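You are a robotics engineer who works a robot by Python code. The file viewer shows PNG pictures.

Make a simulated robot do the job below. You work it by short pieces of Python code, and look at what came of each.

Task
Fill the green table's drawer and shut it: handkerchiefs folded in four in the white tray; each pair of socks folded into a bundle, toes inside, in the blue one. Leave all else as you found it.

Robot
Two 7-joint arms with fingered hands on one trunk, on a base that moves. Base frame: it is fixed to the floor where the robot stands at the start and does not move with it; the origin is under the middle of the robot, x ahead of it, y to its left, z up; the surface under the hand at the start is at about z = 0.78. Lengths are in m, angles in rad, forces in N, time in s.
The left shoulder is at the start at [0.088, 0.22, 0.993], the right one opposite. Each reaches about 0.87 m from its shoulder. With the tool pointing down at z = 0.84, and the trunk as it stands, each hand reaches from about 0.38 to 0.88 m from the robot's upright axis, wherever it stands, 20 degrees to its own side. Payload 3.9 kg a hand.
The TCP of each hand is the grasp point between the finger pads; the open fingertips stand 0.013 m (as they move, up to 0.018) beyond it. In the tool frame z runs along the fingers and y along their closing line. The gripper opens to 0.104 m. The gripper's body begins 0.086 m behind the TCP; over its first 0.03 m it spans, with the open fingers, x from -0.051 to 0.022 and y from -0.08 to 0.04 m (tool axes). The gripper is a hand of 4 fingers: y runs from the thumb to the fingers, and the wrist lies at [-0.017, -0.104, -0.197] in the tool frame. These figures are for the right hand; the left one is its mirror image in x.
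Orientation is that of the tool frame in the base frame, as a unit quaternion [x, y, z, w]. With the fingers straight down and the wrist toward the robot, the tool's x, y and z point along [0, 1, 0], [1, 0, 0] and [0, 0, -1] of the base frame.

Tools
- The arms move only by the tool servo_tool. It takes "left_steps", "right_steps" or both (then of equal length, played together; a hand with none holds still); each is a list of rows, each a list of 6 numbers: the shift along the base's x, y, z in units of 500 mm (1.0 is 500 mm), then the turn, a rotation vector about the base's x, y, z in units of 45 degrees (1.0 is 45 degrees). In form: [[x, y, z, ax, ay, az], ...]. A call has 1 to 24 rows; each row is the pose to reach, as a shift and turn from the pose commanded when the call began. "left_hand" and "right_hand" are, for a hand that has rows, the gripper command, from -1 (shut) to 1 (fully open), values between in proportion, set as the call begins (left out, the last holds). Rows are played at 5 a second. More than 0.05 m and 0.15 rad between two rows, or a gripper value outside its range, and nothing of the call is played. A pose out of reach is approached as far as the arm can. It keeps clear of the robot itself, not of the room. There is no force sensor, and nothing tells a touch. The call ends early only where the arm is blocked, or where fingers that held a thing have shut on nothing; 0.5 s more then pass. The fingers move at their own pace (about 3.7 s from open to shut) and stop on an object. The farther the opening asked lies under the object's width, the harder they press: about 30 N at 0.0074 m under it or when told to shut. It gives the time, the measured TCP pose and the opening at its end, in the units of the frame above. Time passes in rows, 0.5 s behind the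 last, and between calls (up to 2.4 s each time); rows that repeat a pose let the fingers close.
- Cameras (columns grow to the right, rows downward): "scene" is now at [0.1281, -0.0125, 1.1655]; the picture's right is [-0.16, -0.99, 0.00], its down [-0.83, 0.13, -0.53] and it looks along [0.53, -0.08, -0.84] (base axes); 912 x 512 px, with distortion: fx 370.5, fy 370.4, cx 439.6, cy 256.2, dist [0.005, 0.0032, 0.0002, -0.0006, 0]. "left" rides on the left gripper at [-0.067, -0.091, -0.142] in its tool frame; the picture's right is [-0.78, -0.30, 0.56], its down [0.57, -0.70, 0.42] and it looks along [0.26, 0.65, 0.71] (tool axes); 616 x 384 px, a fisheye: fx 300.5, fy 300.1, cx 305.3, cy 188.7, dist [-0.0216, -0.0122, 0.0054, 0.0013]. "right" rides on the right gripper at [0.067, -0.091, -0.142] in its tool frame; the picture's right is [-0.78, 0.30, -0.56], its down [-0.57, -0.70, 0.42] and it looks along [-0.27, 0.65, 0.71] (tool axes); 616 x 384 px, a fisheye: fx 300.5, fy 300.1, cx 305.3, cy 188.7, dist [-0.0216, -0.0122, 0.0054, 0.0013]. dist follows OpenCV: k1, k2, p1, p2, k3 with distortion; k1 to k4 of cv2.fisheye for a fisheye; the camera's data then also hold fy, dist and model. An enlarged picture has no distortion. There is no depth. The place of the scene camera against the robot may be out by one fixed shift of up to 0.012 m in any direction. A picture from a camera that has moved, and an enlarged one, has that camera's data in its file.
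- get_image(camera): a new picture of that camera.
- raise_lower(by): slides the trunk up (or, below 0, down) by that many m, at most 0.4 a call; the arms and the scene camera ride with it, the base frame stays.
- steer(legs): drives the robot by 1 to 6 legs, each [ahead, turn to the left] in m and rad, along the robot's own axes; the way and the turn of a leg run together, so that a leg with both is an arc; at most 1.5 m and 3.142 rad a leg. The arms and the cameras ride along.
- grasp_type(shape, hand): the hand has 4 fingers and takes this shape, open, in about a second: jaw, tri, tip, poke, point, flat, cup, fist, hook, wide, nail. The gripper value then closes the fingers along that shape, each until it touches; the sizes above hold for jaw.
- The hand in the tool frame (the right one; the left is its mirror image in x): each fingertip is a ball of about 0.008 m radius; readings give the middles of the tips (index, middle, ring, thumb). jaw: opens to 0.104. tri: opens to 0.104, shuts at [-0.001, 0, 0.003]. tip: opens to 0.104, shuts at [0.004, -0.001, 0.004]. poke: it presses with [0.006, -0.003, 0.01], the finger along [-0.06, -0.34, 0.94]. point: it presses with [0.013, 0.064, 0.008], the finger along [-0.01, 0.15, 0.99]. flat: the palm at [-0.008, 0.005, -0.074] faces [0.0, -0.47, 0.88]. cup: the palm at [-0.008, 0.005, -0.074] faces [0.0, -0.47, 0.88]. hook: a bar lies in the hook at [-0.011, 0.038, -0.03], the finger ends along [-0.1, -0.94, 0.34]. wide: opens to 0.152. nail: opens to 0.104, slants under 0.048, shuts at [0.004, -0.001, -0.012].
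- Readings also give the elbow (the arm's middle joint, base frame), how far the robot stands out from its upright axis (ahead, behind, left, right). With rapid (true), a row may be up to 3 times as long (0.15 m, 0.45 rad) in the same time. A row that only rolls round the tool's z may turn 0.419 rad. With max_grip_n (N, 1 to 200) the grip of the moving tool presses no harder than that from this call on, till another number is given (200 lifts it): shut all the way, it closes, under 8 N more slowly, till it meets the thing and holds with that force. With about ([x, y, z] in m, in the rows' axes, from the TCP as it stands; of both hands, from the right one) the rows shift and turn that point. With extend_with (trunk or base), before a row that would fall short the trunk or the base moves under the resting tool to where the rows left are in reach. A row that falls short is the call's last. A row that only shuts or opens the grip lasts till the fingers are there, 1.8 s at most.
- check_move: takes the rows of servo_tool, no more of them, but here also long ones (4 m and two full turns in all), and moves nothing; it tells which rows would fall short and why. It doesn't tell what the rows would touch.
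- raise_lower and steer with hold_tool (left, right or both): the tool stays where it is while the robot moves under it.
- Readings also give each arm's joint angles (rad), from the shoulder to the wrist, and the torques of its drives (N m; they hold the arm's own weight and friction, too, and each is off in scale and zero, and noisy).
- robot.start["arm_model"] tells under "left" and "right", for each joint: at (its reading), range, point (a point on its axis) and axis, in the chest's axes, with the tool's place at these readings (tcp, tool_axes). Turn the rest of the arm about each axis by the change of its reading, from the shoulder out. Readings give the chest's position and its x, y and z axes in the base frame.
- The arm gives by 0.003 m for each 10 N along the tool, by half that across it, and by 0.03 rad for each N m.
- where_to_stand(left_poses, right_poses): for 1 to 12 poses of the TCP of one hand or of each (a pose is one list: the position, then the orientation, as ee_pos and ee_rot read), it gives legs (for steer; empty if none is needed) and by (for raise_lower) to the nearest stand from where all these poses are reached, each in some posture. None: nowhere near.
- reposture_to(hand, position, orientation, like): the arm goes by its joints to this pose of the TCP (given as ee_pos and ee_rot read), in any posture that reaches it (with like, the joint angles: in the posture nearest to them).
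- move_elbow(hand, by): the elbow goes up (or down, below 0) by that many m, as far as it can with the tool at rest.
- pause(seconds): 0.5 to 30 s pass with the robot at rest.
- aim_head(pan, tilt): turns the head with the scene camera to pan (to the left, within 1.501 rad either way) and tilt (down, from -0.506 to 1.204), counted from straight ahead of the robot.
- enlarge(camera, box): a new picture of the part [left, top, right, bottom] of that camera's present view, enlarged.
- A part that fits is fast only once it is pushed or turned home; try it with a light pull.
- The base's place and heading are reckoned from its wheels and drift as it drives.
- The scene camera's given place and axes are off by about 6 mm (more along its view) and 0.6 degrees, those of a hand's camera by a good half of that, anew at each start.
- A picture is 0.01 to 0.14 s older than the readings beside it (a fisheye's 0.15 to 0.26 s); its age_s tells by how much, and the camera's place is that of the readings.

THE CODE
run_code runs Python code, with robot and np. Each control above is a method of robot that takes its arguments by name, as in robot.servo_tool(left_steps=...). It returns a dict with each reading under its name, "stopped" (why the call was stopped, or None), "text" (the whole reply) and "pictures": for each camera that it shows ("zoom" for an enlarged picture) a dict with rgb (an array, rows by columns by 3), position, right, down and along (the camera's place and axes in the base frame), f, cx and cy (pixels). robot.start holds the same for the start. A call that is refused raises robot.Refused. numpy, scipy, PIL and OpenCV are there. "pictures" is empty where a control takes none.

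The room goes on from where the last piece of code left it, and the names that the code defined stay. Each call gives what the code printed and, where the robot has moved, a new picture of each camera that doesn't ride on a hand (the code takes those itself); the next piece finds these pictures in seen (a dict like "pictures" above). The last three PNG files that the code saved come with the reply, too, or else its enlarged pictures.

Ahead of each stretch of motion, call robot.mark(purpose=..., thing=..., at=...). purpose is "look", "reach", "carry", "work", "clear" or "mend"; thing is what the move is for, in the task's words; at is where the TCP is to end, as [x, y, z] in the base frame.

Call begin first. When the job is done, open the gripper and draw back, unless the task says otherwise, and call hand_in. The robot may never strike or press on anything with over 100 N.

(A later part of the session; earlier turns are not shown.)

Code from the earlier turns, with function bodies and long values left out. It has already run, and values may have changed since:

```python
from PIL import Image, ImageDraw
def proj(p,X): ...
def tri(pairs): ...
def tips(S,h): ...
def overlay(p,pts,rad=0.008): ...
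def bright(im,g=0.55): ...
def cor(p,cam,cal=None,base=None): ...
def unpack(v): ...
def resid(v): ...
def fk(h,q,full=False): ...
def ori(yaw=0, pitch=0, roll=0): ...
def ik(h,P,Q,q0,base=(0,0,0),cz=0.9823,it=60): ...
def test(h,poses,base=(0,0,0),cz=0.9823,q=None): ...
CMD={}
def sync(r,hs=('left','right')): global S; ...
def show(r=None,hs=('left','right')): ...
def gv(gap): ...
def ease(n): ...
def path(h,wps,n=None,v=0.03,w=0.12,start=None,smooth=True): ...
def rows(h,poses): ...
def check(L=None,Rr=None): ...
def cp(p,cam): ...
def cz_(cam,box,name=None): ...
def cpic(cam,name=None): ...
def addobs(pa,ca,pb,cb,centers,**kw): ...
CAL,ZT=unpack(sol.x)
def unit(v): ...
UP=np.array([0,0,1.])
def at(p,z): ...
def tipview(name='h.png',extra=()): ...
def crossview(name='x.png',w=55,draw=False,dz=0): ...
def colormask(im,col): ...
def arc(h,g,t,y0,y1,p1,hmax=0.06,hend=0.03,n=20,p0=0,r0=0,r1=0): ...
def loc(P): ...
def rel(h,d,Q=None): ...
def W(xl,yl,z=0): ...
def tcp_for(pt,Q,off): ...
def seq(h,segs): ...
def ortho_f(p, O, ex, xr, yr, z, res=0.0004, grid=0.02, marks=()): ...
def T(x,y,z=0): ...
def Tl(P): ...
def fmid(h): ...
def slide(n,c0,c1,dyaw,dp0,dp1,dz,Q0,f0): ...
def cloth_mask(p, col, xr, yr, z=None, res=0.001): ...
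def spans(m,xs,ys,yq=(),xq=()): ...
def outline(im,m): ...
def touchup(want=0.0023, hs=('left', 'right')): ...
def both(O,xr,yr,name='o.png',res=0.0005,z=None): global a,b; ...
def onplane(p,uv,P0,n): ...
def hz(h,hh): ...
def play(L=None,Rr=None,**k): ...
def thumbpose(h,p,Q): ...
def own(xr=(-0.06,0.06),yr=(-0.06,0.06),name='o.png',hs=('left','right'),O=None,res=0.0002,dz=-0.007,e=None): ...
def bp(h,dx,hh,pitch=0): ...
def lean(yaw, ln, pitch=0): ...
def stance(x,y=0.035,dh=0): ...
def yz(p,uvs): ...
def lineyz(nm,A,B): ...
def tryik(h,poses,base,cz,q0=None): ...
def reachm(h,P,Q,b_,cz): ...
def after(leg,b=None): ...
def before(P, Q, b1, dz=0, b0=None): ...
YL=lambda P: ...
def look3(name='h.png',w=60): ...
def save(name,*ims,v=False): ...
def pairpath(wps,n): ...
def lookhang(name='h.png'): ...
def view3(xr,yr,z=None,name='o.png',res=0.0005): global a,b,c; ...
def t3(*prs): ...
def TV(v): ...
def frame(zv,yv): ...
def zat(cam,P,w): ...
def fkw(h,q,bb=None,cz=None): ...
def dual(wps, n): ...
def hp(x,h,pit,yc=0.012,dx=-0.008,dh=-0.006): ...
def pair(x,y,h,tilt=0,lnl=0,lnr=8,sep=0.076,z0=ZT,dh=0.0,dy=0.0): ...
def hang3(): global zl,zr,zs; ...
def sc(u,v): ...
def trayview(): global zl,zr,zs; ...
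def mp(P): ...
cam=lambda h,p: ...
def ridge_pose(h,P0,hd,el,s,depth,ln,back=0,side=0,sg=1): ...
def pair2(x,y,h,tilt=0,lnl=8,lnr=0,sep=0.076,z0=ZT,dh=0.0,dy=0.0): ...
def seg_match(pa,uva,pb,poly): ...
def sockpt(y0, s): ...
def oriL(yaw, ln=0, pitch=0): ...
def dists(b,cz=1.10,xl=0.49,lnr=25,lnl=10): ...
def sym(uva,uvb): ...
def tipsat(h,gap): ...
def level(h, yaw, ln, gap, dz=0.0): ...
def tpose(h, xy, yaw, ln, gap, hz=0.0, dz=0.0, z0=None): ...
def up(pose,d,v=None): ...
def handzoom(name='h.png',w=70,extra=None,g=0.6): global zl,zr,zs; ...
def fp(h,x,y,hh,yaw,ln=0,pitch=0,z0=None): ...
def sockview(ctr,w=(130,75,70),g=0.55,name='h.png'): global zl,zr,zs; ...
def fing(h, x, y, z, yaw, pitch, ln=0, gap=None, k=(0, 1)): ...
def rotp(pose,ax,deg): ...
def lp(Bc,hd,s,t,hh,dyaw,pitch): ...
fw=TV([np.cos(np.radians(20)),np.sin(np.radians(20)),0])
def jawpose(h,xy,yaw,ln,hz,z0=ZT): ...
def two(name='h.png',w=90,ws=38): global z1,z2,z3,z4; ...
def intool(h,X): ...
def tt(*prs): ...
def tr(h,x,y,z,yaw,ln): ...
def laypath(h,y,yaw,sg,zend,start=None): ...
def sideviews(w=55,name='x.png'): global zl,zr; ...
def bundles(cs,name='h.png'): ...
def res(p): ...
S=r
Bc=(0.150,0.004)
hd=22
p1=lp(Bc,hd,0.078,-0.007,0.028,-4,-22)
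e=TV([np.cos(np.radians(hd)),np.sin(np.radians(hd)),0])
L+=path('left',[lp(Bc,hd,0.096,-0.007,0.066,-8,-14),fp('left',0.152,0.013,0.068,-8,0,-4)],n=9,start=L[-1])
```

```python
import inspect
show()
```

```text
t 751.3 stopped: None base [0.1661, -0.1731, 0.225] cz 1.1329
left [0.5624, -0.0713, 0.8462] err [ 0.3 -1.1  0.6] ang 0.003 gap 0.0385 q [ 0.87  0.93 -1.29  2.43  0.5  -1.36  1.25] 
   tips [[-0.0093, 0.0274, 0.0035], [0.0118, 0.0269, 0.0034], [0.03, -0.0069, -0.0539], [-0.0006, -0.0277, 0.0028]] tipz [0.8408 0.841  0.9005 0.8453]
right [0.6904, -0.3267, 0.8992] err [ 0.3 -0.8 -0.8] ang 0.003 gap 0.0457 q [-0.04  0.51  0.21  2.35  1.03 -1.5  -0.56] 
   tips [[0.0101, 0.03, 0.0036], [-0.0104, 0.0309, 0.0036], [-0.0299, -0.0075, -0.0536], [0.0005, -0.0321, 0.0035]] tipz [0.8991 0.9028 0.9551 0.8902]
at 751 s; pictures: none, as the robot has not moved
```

```python
sockview(T(0.215,0.035,ZT+0.02),w=(150,75,70))
view3((0.08,0.38),(-0.10,0.17),z=ZT+0.025)
```

```text
(xr, yr, z=None, name='o.png', res=0.0005)
at 751 s; pictures: h.png, o.png
```

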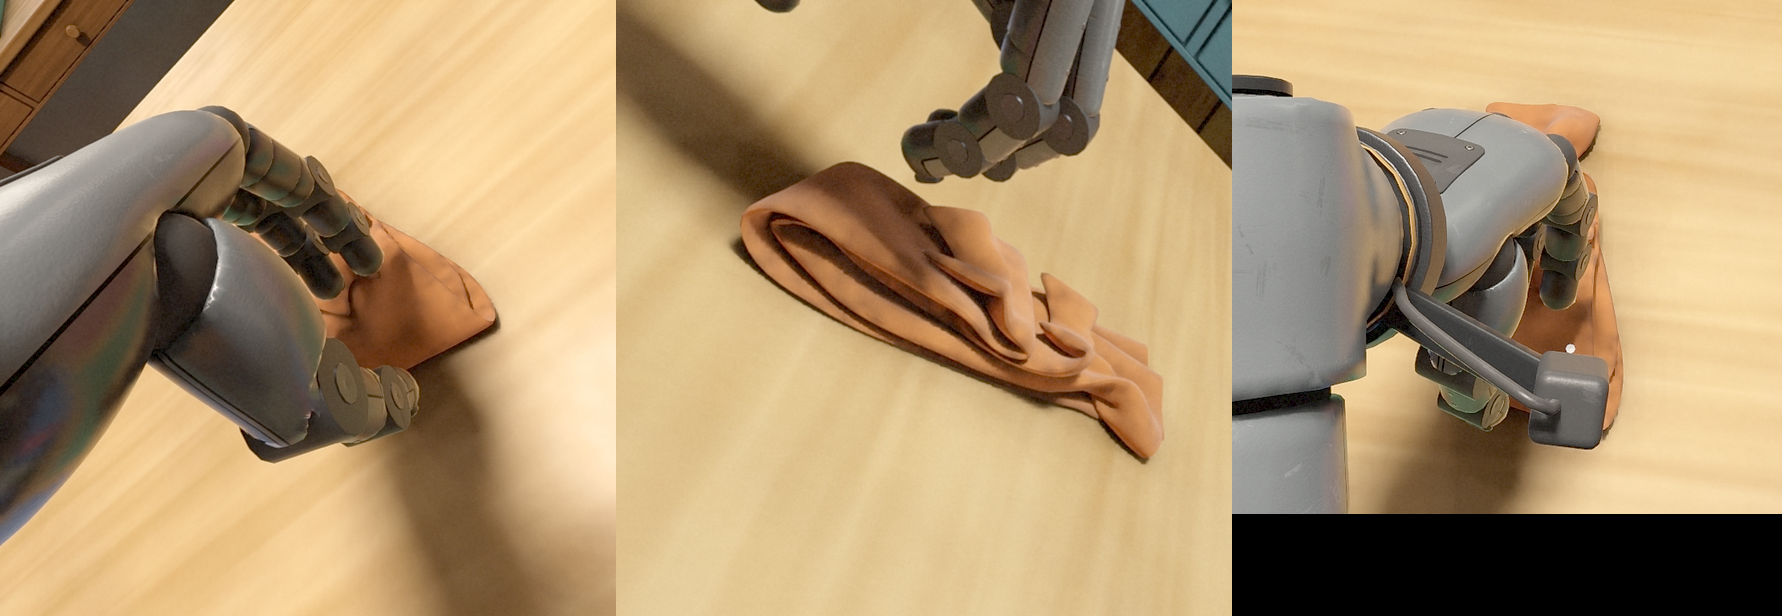

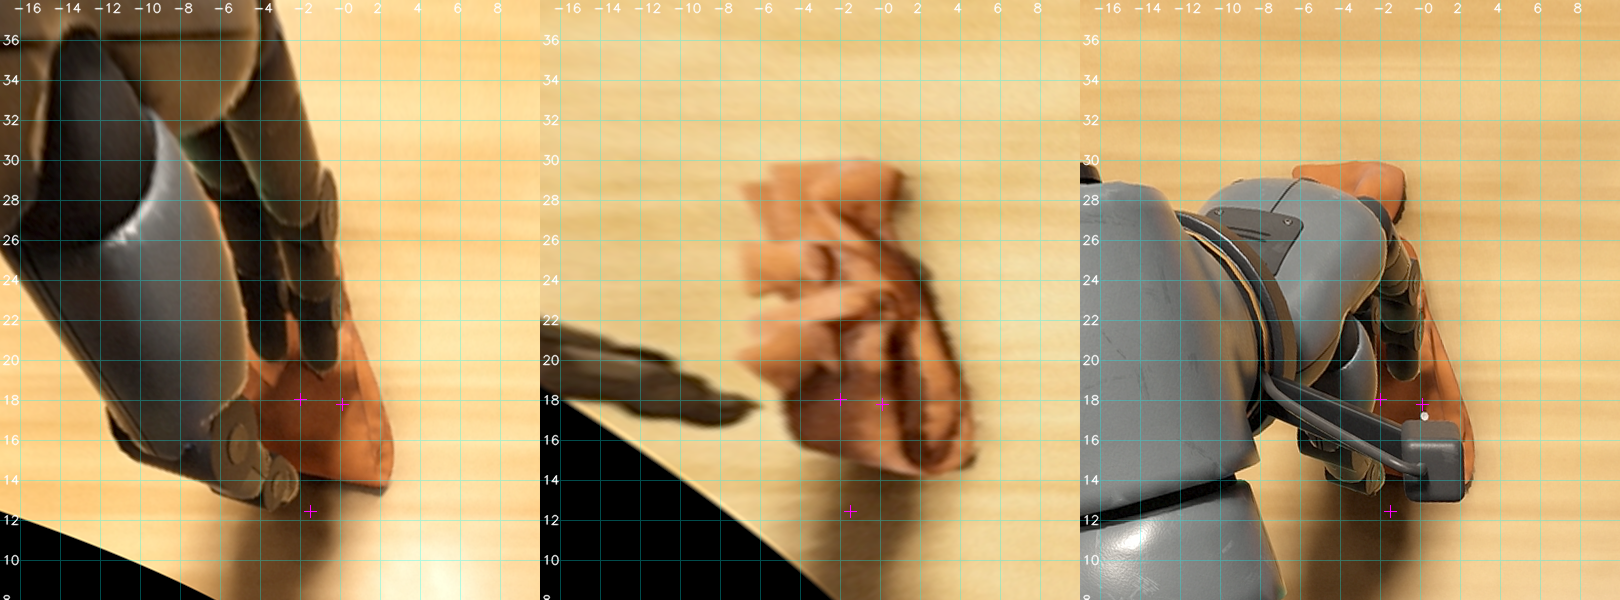

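```python
zr=zat('right',T(0.21,0.04,ZT+0.025),42); zl=zat('left',T(0.19,0.03,ZT+0.025),70)
save('h.png',bright(zl['rgb'],0.5),bright(zr['rgb'],0.5))
im=Image.open('h.png'); print(im.size)
# overlay projected reference grid in the right zoom
from PIL import ImageDraw
imr=Image.fromarray(bright(zr['rgb'],0.5)).resize((1232,1232),Image.LANCZOS); d=ImageDraw.Draw(imr)
for y_,col in ((0.04,(0,0,255)),):
    for x_ in np.arange(0.14,0.30,0.02):
        for z_ in (0.01,0.02,0.03,0.04,0.05):
            uv=proj(zr,np.array([T(x_,y_,ZT+z_)]))[0]*2
            d.ellipse([uv[0]-3,uv[1]-3,uv[0]+3,uv[1]+3],fill=col); d.text((uv[0]+4,uv[1]),f'{x_*100:.0f},{z_*100:.0f}',fill=col)
imr.save('x.png')
```

```text
(1232, 616)
at 751 s; pictures: h.png, x.png
```

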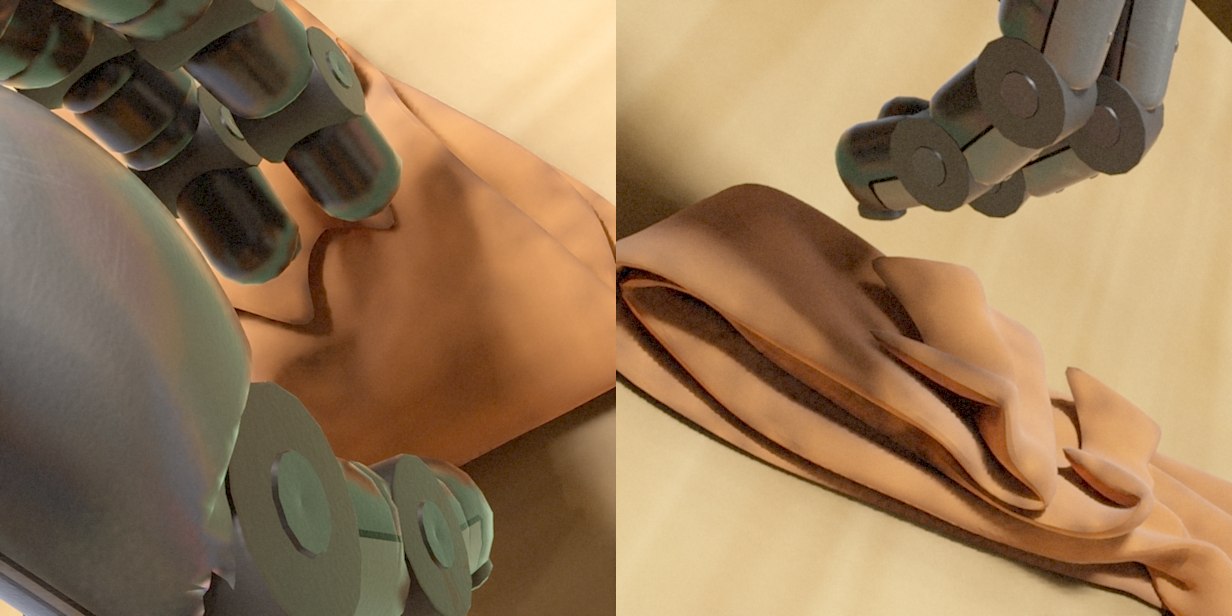

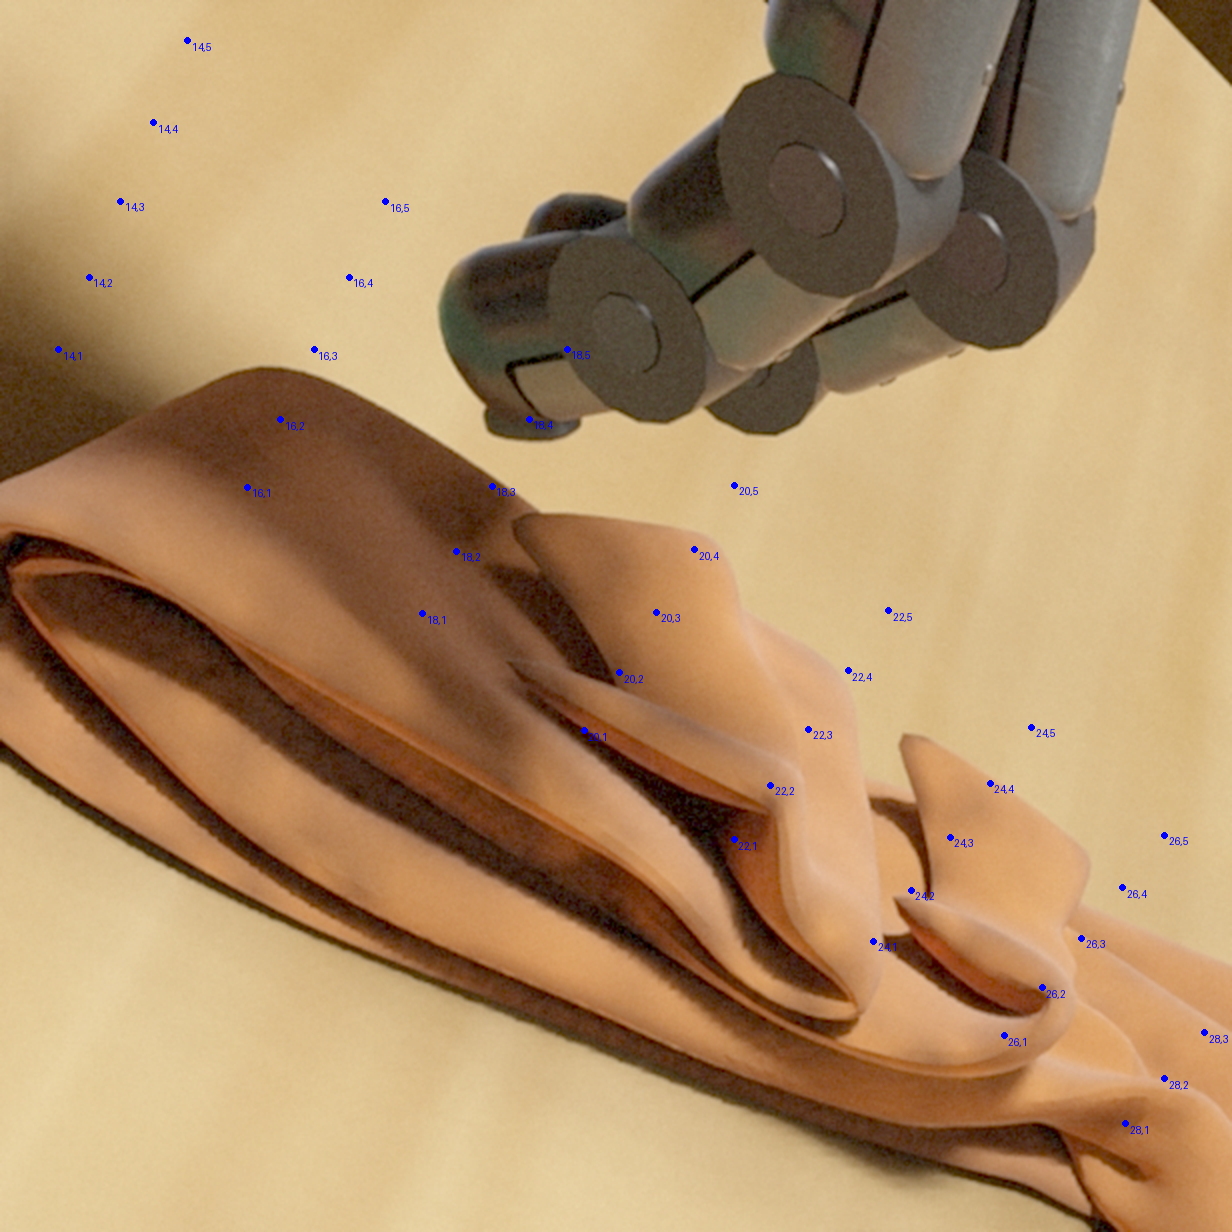

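```python
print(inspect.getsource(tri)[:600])
print(t3((zl,(392,226)),(zr,(256,331))))
print(t3((zl,(310,322)),(zr,(258,260))))
print(Tl(tips(S,'left')[0]+CAL['left'][6:9]),Tl(tips(S,'left')[1]+CAL['left'][6:9]),CAL['left'][6:9])
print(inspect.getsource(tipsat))
```

```text
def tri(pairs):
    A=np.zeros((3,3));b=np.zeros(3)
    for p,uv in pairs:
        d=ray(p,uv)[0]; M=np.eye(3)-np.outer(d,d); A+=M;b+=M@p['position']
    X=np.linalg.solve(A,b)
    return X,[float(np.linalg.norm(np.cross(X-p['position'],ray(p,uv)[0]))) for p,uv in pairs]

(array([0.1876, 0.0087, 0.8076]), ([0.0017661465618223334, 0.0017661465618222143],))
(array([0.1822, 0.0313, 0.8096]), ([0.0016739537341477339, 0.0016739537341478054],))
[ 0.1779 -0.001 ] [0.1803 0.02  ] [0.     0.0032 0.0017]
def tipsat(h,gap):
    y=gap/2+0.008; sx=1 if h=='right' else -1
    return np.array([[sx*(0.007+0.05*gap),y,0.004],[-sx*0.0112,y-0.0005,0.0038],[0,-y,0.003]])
at 751 s; pictures: none, as the robot has not moved
```

```python
yaw=-7
G=tpose('left',(0.155,0.008),yaw,0,0.038,hz=0,dz=0.007)
fw=TV(np.cos(np.radians(yaw)),np.sin(np.radians(yaw)),0) if True else None
A=(G[0]-fw*0.012+UP*0.026,G[1]); B=(G[0]-fw*0.008+UP*0.014,G[1])
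L=path('left',[A,B,G],n=8)
G2=(G[0]+fw*0.014,G[1])
check(L)
robot.mark(purpose='reach',thing='orange socks, heel crease',at=list(G[0]))
play(L)
sockview(T(0.19,0.02,ZT+0.02),w=(100,55,60))
```

```text
Traceback (most recent call last):
  File "code291", line 3, in <module>
    fw=TV(np.cos(np.radians(yaw)),np.sin(np.radians(yaw)),0) if True else None
       ~~^^^^^^^^^^^^^^^^^^^^^^^^^^^^^^^^^^^^^^^^^^^^^^^^^^^
TypeError: TV() takes 1 positional argument but 3 were given
at 751 s; pictures: none, as the robot has not moved
```

```python
yaw=-7
G=tpose('left',(0.155,0.008),yaw,0,0.038,hz=0,dz=0.007)
fw=T(np.cos(np.radians(yaw)),np.sin(np.radians(yaw)),0)-T(0,0,0)
A=(G[0]-fw*0.012+UP*0.026,G[1]); B=(G[0]-fw*0.008+UP*0.014,G[1])
L=path('left',[A,B,G],n=8)
G2=(G[0]+fw*0.014,G[1])
print(fw,Tl(G[0]),G[0][2])
check(L)
robot.mark(purpose='reach',thing='orange socks, heel crease',at=list(G[0]))
play(L)
sockview(T(0.19,0.02,ZT+0.02),w=(100,55,60))
```

```text
[ 0.9798 -0.1998  0.    ] [0.1548 0.0043] 0.7908932794187844
every row is in reach
left fingertips at the last pose, as now bent (base frame): [[0.589, -0.091, 0.791], [0.593, -0.072, 0.792], [0.556, -0.045, 0.844], [0.538, -0.072, 0.784]]
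t 753.4 stopped: None base [0.1661, -0.1731, 0.225] cz 1.1334
left [0.5633, -0.0776, 0.794] err [-0.9 -1.7  3.1] ang 0.007 gap 0.0391 q [ 0.69  0.91 -1.45  2.34 -0.02 -1.2   1.38] 
   tips [[-0.0093, 0.0274, 0.0035], [0.0113, 0.0273, 0.0044], [0.03, -0.0069, -0.0539], [-0.0003, -0.0292, 0.0024]] tipz [0.7944 0.7935 0.8464 0.7875]
at 753 s; pictures: scene, h.png
```

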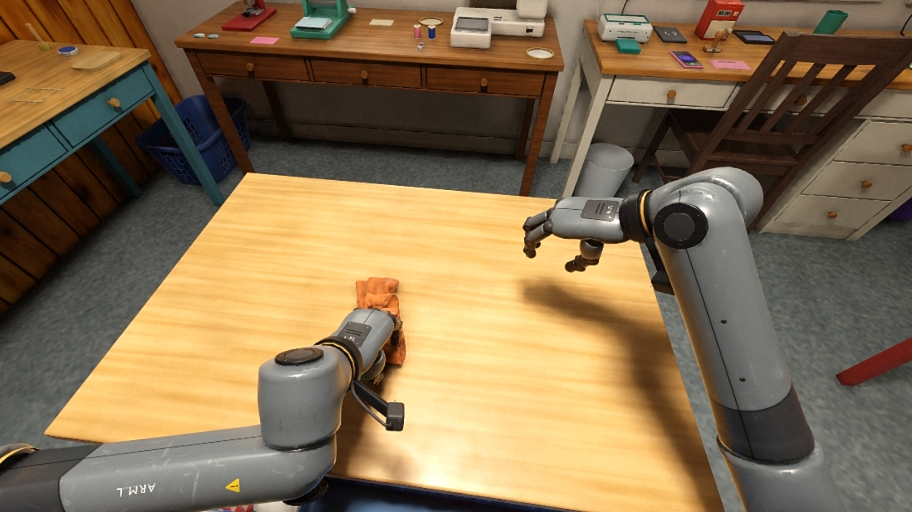

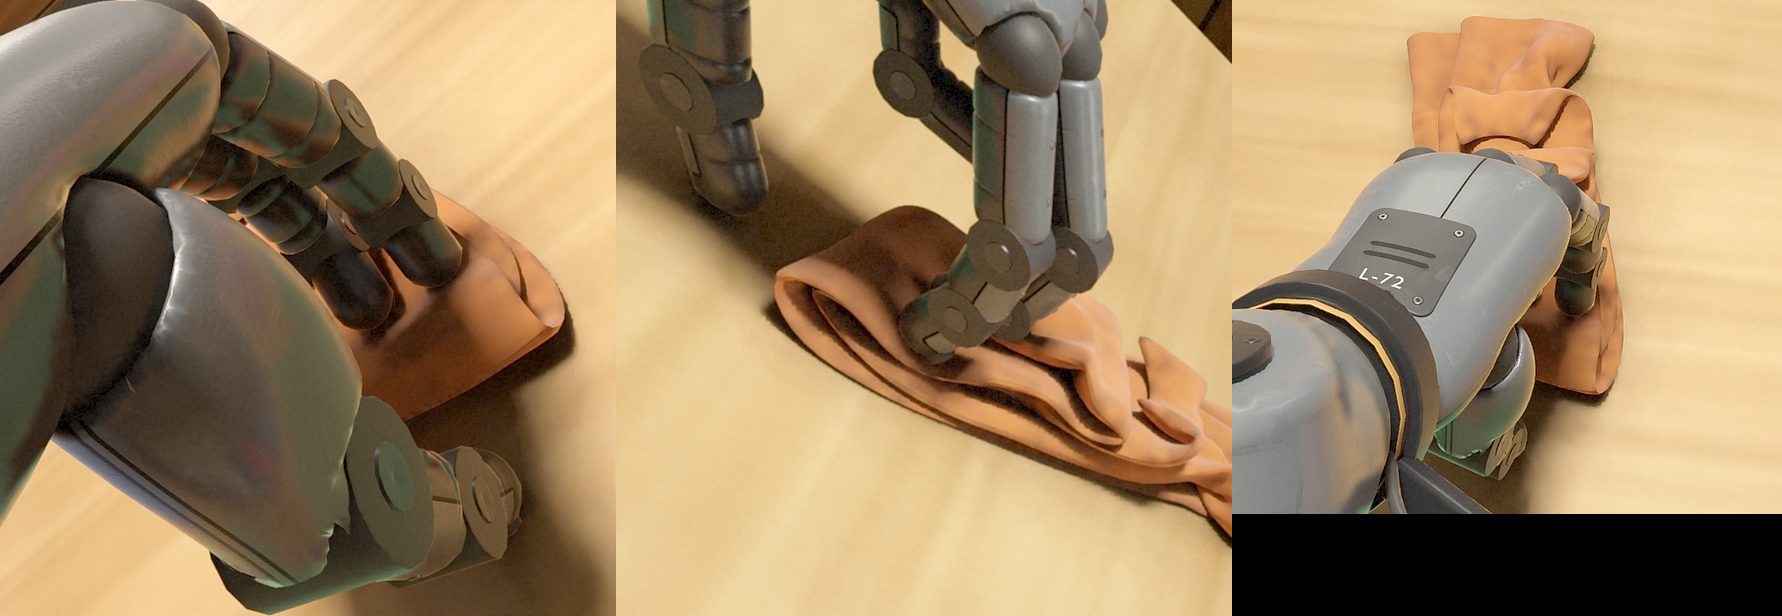

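```python
robot.mark(purpose='work',thing='orange socks, fold into a bundle',at=list(G2[0]))
L=path('left',[(G2[0]+UP*0.001,G2[1])],n=7); L+= [L[-1]]*1
play(L,gl=0.0,max_grip_n=18)
sockview(T(0.19,0.02,ZT+0.02),w=(100,55,60))
```

```text
t 755.6 stopped: None base [0.1661, -0.1731, 0.225] cz 1.1332
left [0.5779, -0.0804, 0.7948] err [-0.1 -1.7  2.9] ang 0.004 gap 0.0 q [ 0.71  0.89 -1.44  2.3   0.   -1.19  1.37] 
   tips [[-0.0072, 0.0045, 0.0056], [0.0112, 0.0038, 0.004], [0.0298, -0.0077, -0.0563], [0.0005, -0.0124, 0.0029]] tipz [0.7899 0.7914 0.8494 0.7901]
at 756 s; pictures: scene, h.png
```

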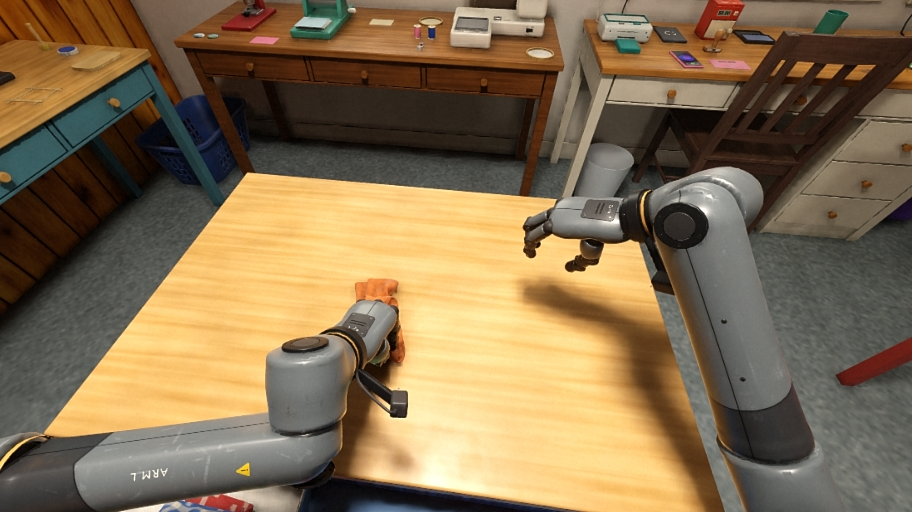

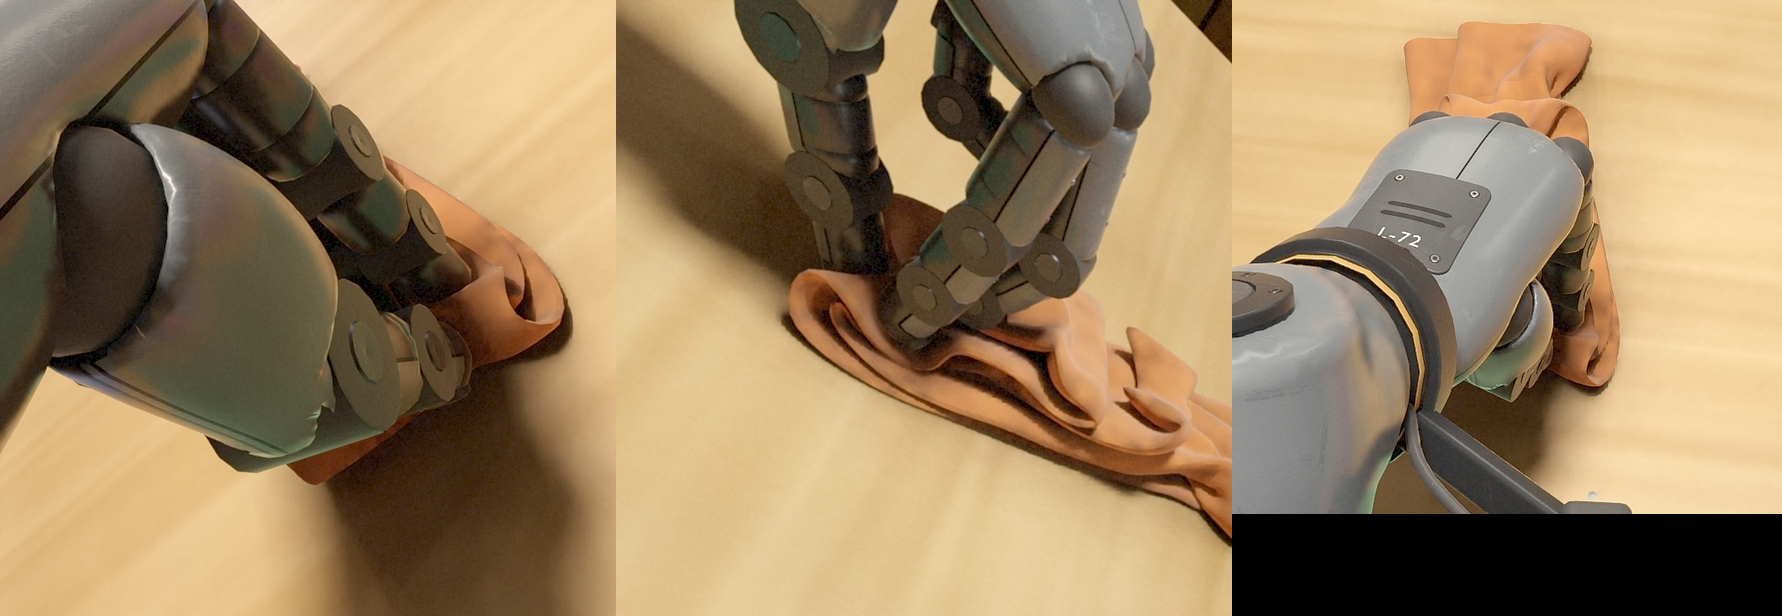

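```python
Bc=Tl(CMD['left'][0]+CAL['left'][6:9]); hd=21
print(Bc)
W=[lp(Bc,hd,0.006,0,0.036,-25,-3),lp(Bc,hd,0.016,0,0.056,-19,-8),lp(Bc,hd,0.040,0,0.076,-10,-19)]
L=path('left',W,n=9)
check(L)
robot.mark(purpose='work',thing='orange socks, fold into a bundle',at=list(W[-1][0]))
play(L)
sockview(T(0.22,0.03,ZT+0.04),w=(130,70,70))
```

```text
[0.1684 0.0058]
every row is in reach
left fingertips at the last pose, as now bent (base frame): [[0.62, -0.075, 0.848], [0.618, -0.057, 0.849], [0.626, -0.037, 0.912], [0.604, -0.069, 0.854]]
t 758.1 stopped: None base [0.1661, -0.1731, 0.225] cz 1.1321
left [0.6168, -0.0693, 0.8546] err [ 0.5 -1.9  1. ] ang 0.007 gap 0.0 q [ 0.98  0.72 -1.13  2.11  0.89 -1.6   1.36] 
   tips [[-0.0068, 0.0039, 0.0047], [0.0109, 0.0033, 0.0045], [0.0303, -0.0038, -0.0651], [0.0025, -0.0116, 0.0039]] tipz [0.8489 0.8492 0.9172 0.8547]
at 758 s; pictures: scene, h.png
```

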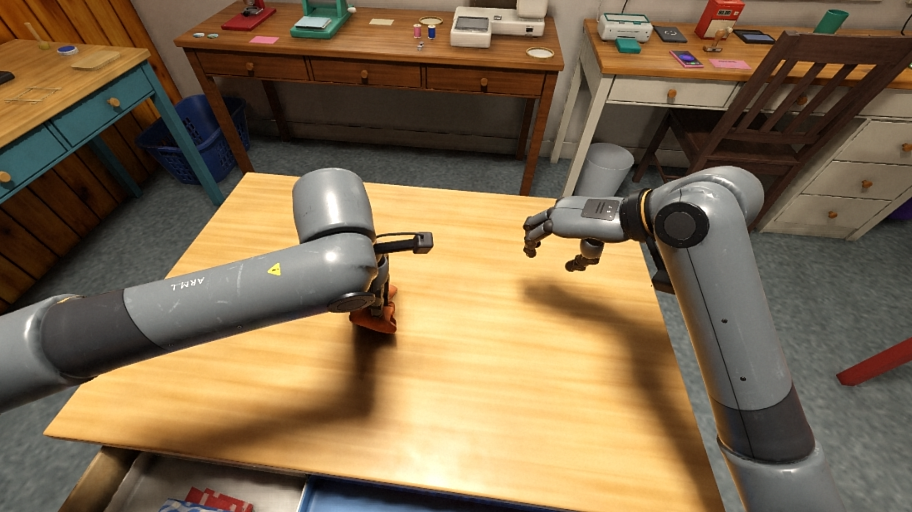

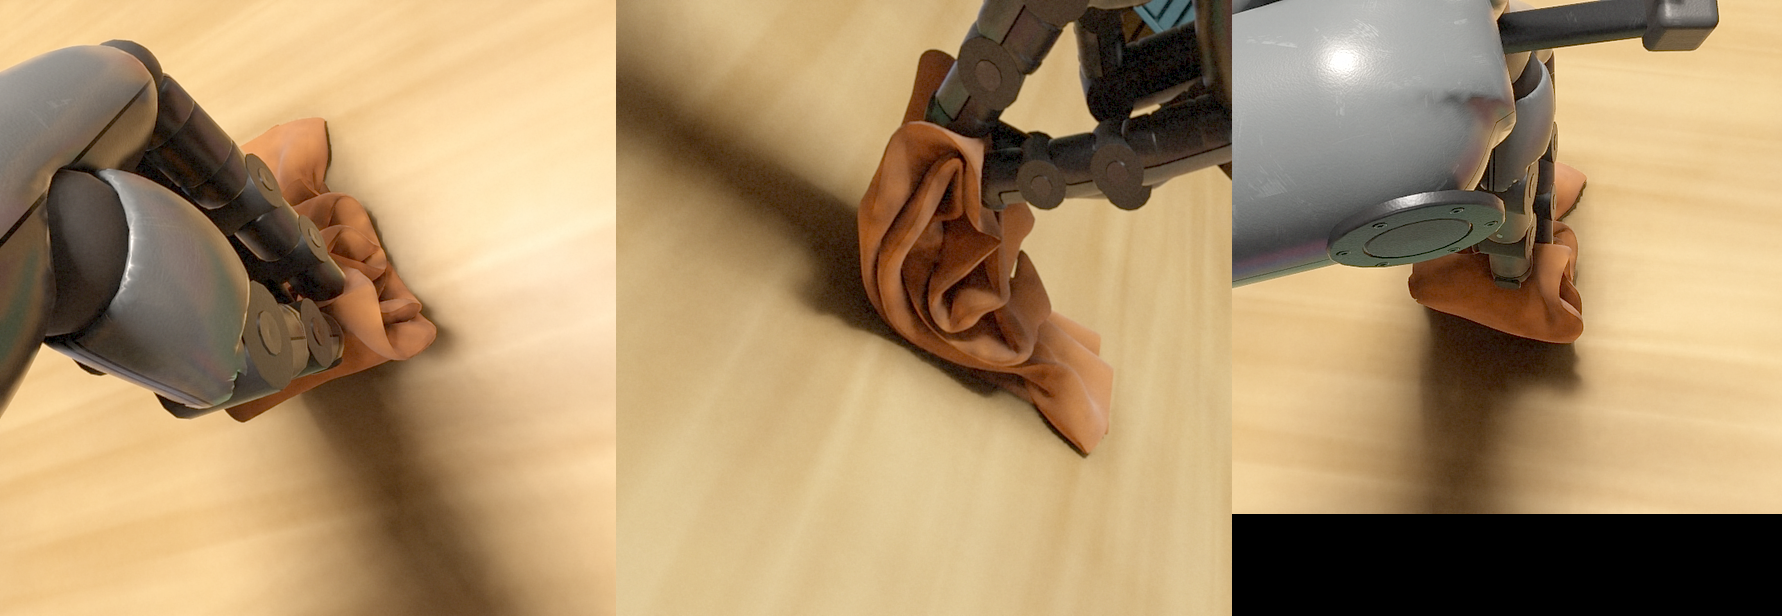

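```python
zr=zat('right',T(0.235,0.035,ZT+0.04),48); zl=zat('left',T(0.235,0.035,ZT+0.03),80)
save('h.png',bright(zl['rgb'],0.45),bright(zr['rgb'],0.45))
view3((0.14,0.38),(-0.06,0.15),z=ZT+0.006)
```

```text
at 758 s; pictures: h.png, o.png
```

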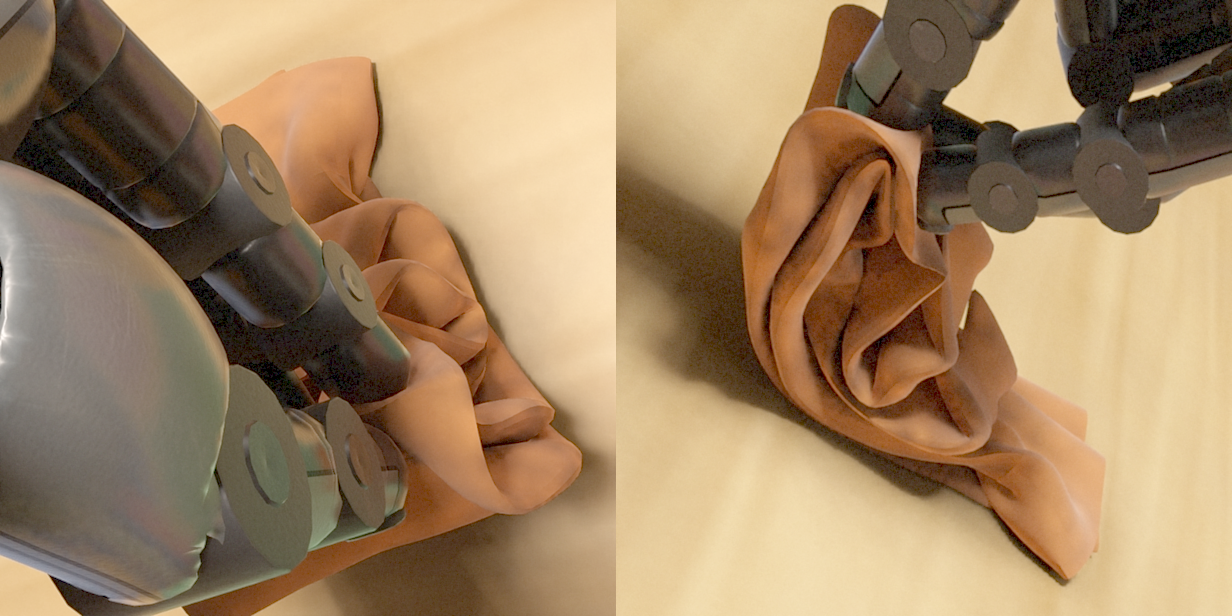

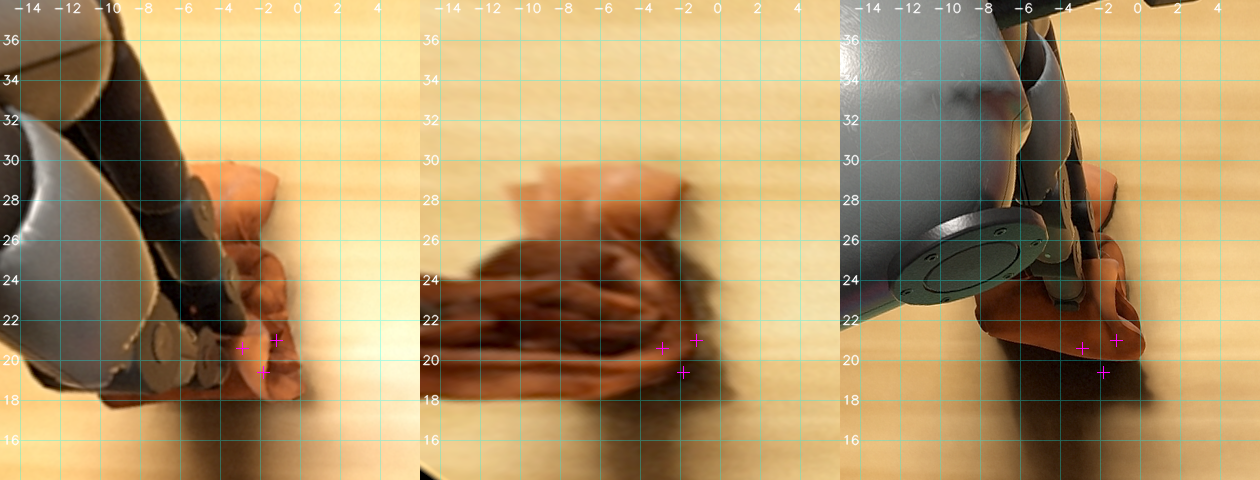

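```python
W=[lp(Bc,hd,0.075,0,0.073,-4,-30),lp(Bc,hd,0.108,0.001,0.054,1,-40),lp(Bc,hd,0.127,0.002,0.036,3,-45)]
print(Tl(W[-1][0]))
L=path('left',W,n=11)
check(L)
```

```text
[0.2865 0.05  ]
every row is in reach
left fingertips at the last pose, as now bent (base frame): [[0.702, -0.048, 0.808], [0.695, -0.032, 0.809], [0.73, 0.001, 0.863], [0.688, -0.044, 0.82]]
at 758 s; pictures: scene
```

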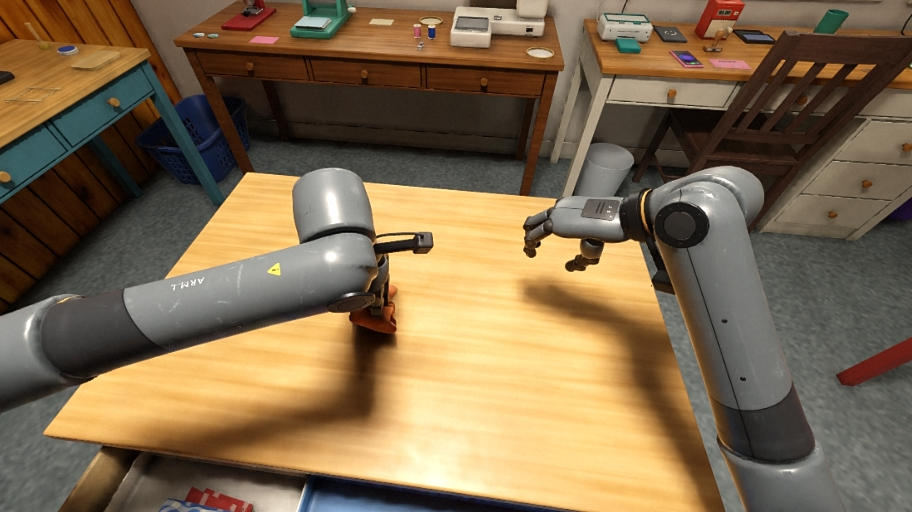

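```python
robot.mark(purpose='work',thing='orange socks, fold into a bundle',at=list(W[-1][0]))
play(L)
sockview(T(0.26,0.045,ZT+0.025),w=(120,55,60))
```

```text
t 761.0 stopped: None base [0.1661, -0.1731, 0.225] cz 1.1321
left [0.699, -0.0415, 0.8142] err [-0.2 -0.7  0.6] ang 0.004 gap 0.0 q [ 1.11  0.44 -1.04  1.31  1.29 -1.66  1.11] 
   tips [[-0.0069, 0.0036, 0.0031], [0.0109, 0.0033, 0.0045], [0.0303, -0.0038, -0.0651], [0.0025, -0.0116, 0.0039]] tipz [0.8095 0.8086 0.8628 0.8196]
at 761 s; pictures: scene, h.png
```

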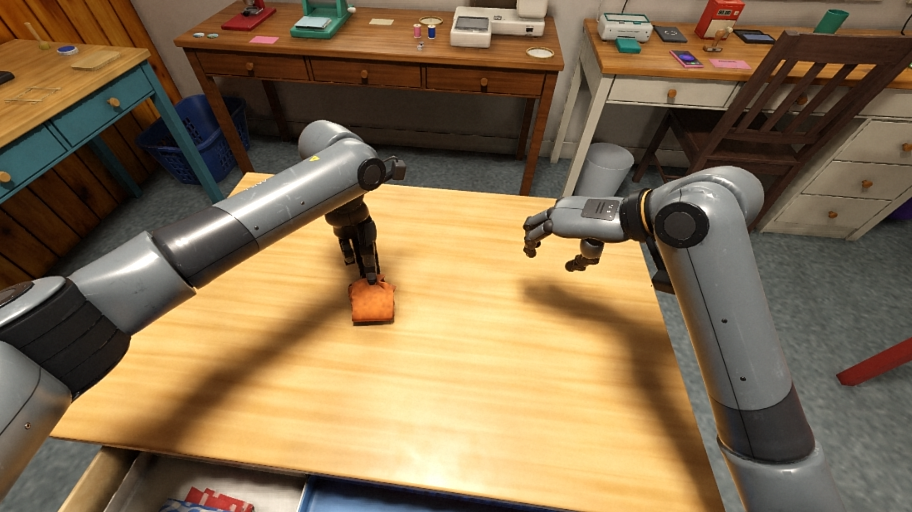

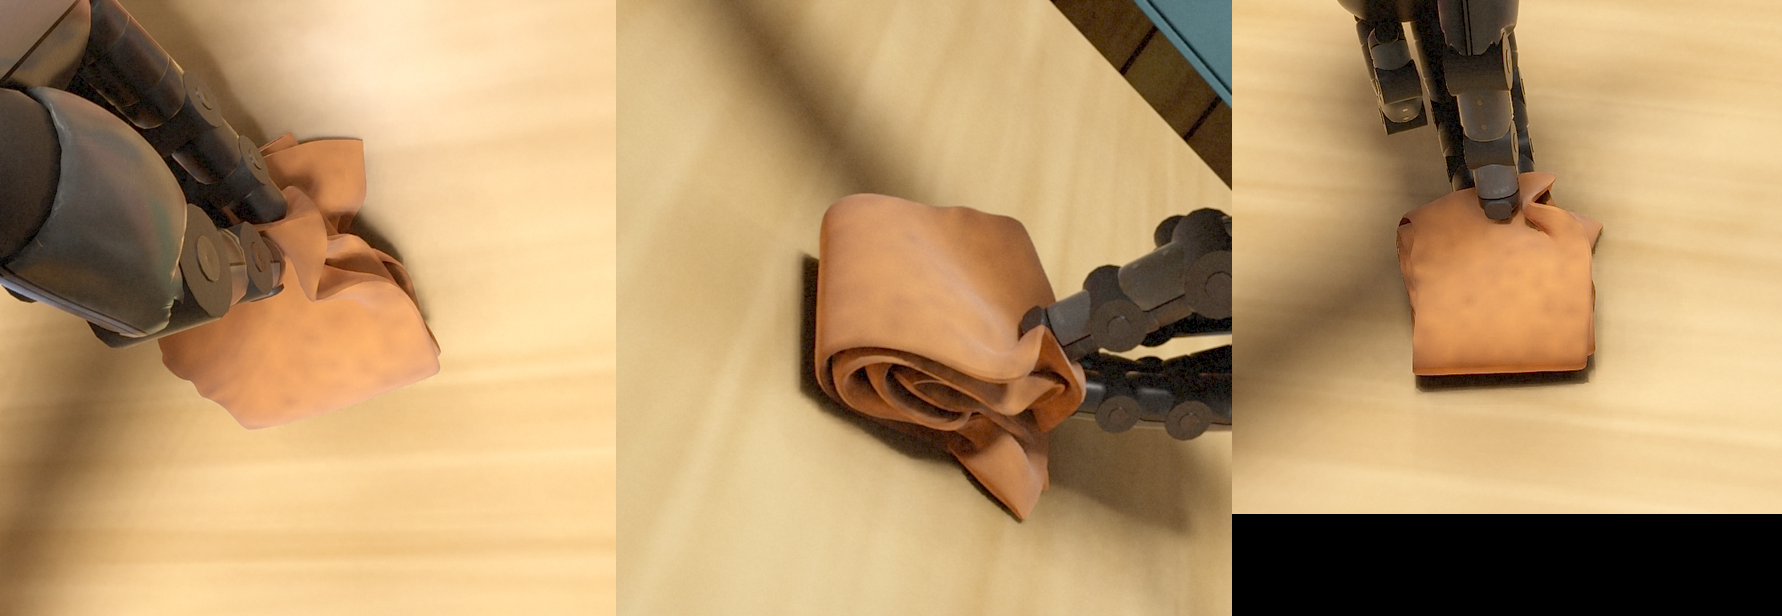

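```python
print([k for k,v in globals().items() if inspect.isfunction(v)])
W=[lp(Bc,hd,0.131,0.002,0.032,3,-45),lp(Bc,hd,0.140,0.002,0.036,3,-45),lp(Bc,hd,0.156,0.002,0.050,2,-42),lp(Bc,hd,0.160,0.002,0.085,-6,-32)]
L=path('left',W[:2],n=5); L2=path('left',W[2:],n=6,start=L[-1]); L=L+L2
check(L)
```

```text
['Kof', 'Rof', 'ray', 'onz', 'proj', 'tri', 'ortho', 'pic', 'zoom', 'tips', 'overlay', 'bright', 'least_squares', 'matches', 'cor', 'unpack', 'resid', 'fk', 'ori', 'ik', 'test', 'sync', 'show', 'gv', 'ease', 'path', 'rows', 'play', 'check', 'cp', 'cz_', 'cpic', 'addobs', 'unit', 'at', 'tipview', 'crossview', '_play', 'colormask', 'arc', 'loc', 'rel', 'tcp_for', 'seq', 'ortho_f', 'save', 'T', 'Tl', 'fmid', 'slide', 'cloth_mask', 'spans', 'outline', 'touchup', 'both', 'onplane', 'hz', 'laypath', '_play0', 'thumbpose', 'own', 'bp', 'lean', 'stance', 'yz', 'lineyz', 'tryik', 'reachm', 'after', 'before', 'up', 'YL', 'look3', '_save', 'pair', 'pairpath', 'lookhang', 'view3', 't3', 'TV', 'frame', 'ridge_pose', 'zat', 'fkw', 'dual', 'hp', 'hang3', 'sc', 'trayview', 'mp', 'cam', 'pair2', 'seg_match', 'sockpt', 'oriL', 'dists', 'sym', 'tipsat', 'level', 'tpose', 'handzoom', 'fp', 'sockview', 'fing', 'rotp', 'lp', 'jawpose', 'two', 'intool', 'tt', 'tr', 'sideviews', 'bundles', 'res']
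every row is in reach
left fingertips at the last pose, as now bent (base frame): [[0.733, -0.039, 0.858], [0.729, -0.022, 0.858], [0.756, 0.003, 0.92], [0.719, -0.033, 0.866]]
at 761 s; pictures: scene
```

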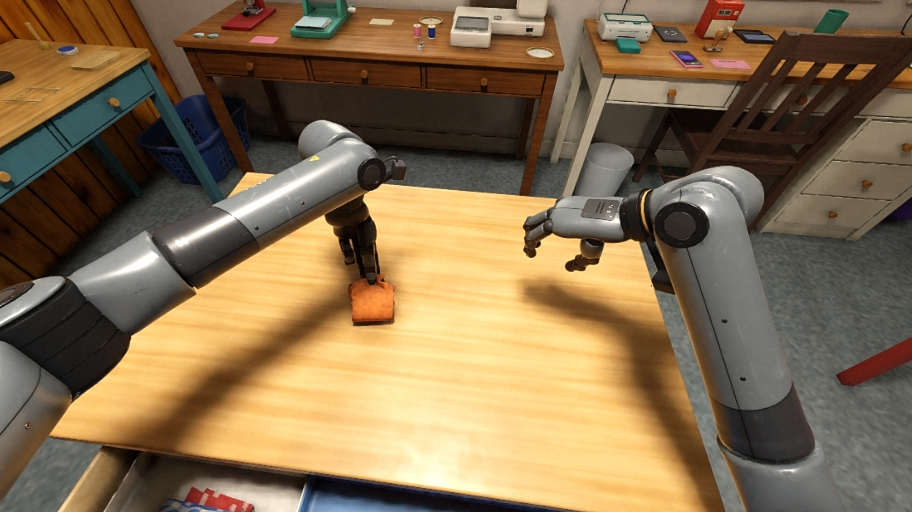

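```python
robot.mark(purpose='clear',thing='orange socks bundle',at=list(W[-1][0]))
play(L,gl=0.03)
sockview(T(0.255,0.045,ZT+0.02),w=(110,55,55))
view3((0.16,0.36),(-0.05,0.15),z=ZT+0.025)
```

```text
t 764.0 stopped: None base [0.1661, -0.1731, 0.225] cz 1.1325
left [0.7313, -0.0324, 0.8628] err [ 0.5 -1.   0.2] ang 0.004 gap 0.0317 q [ 1.18  0.51 -1.06  1.44  1.18 -1.6   1.02] 
   tips [[-0.0089, 0.0227, 0.0049], [0.0111, 0.0229, 0.0029], [0.0299, -0.0072, -0.0539], [0.0, -0.0245, 0.0032]] tipz [0.8467 0.8482 0.9123 0.873 ]
at 764 s; pictures: scene, h.png, o.png
```

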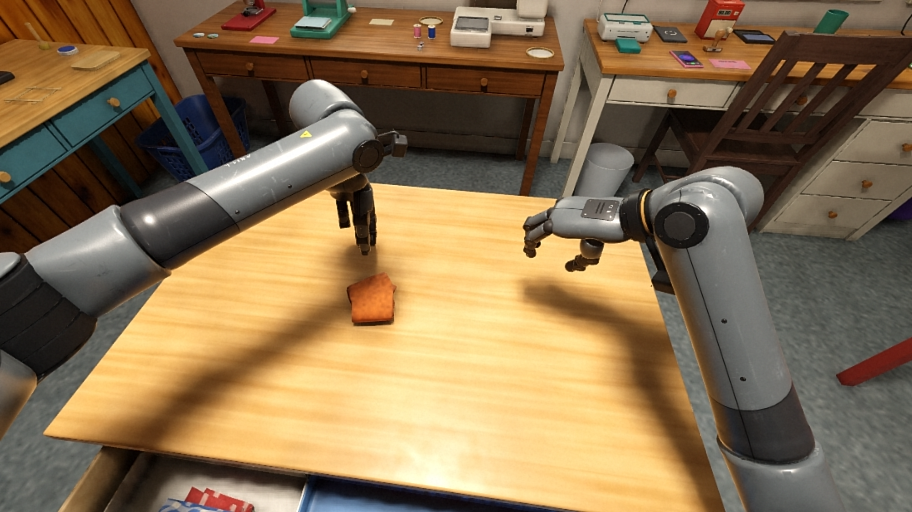

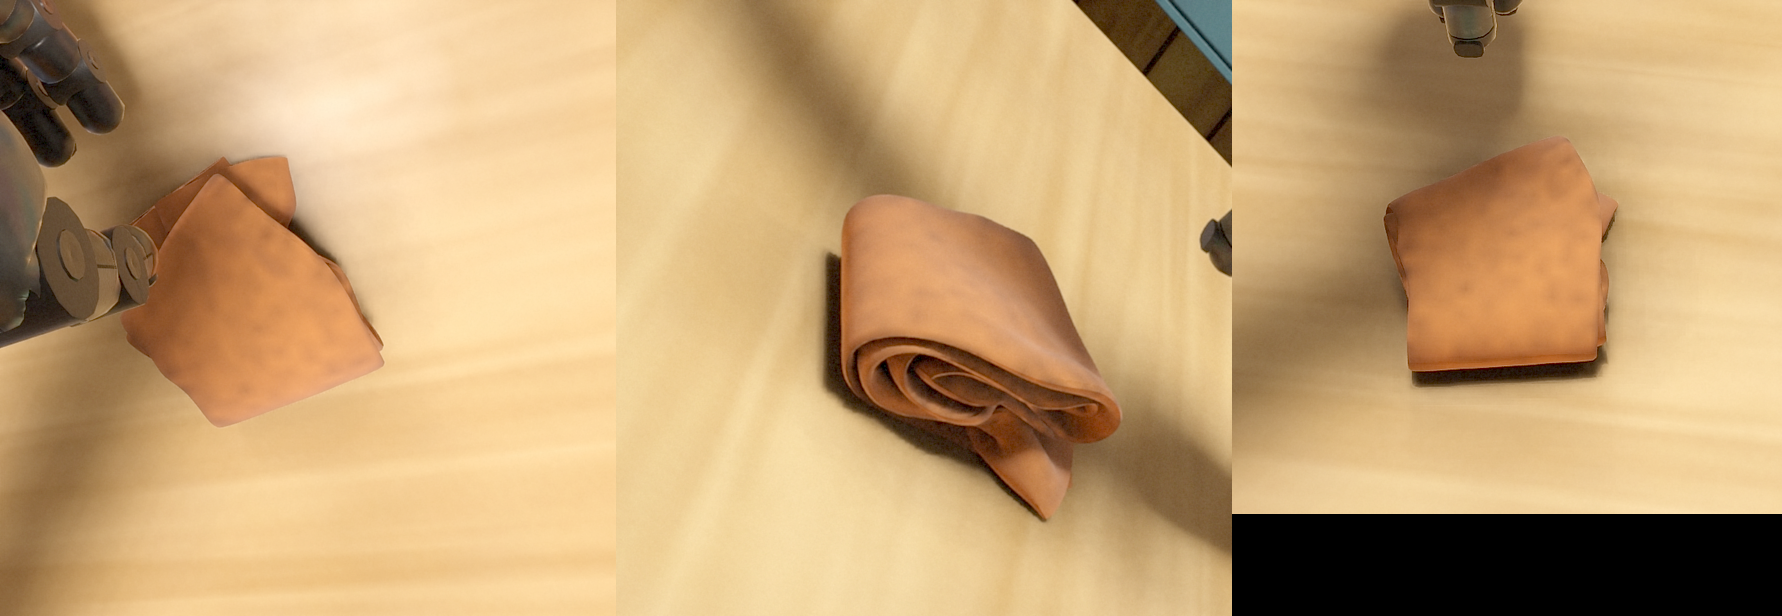

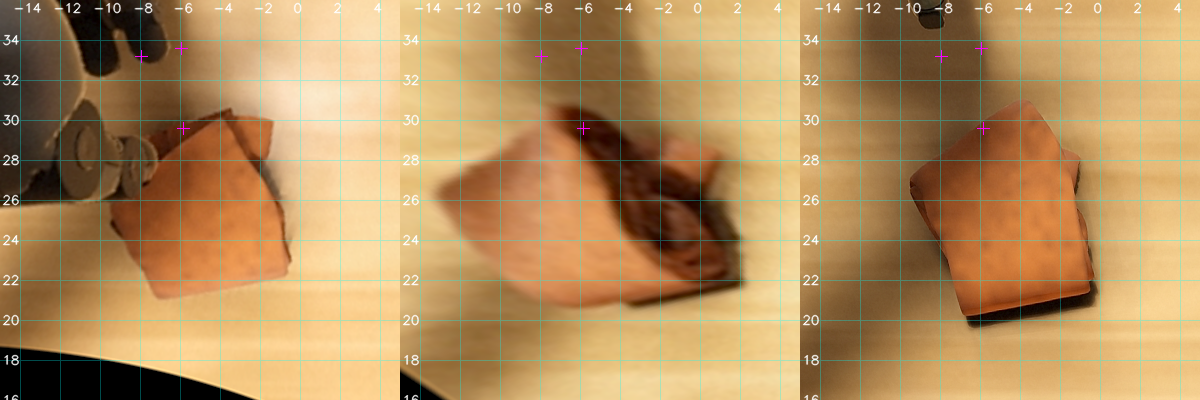

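```python
print({k:S[k] for k in S if 'elbow' in k or 'stands' in k or 'chest' in k})
print(CMD['right'][1].as_matrix().round(2))
```

```text
{'left_elbow': [0.4497, 0.1829, 1.0642], 'right_elbow': [0.33, -0.5149, 0.8829], 'stands out': [0.67, 0.24, 0.36, 0.44], 'chest position': [0.1627, -0.1733, 1.1325], 'chest axes': [[0.9738, 0.2273, -0.0002], [-0.2273, 0.9738, 0.0001], [0.0002, 0.0, 1.0]]}
[[-0.88  0.41  0.23]
 [ 0.44  0.89  0.08]
 [-0.17  0.17 -0.97]]
at 764 s; pictures: none, as the robot has not moved
```

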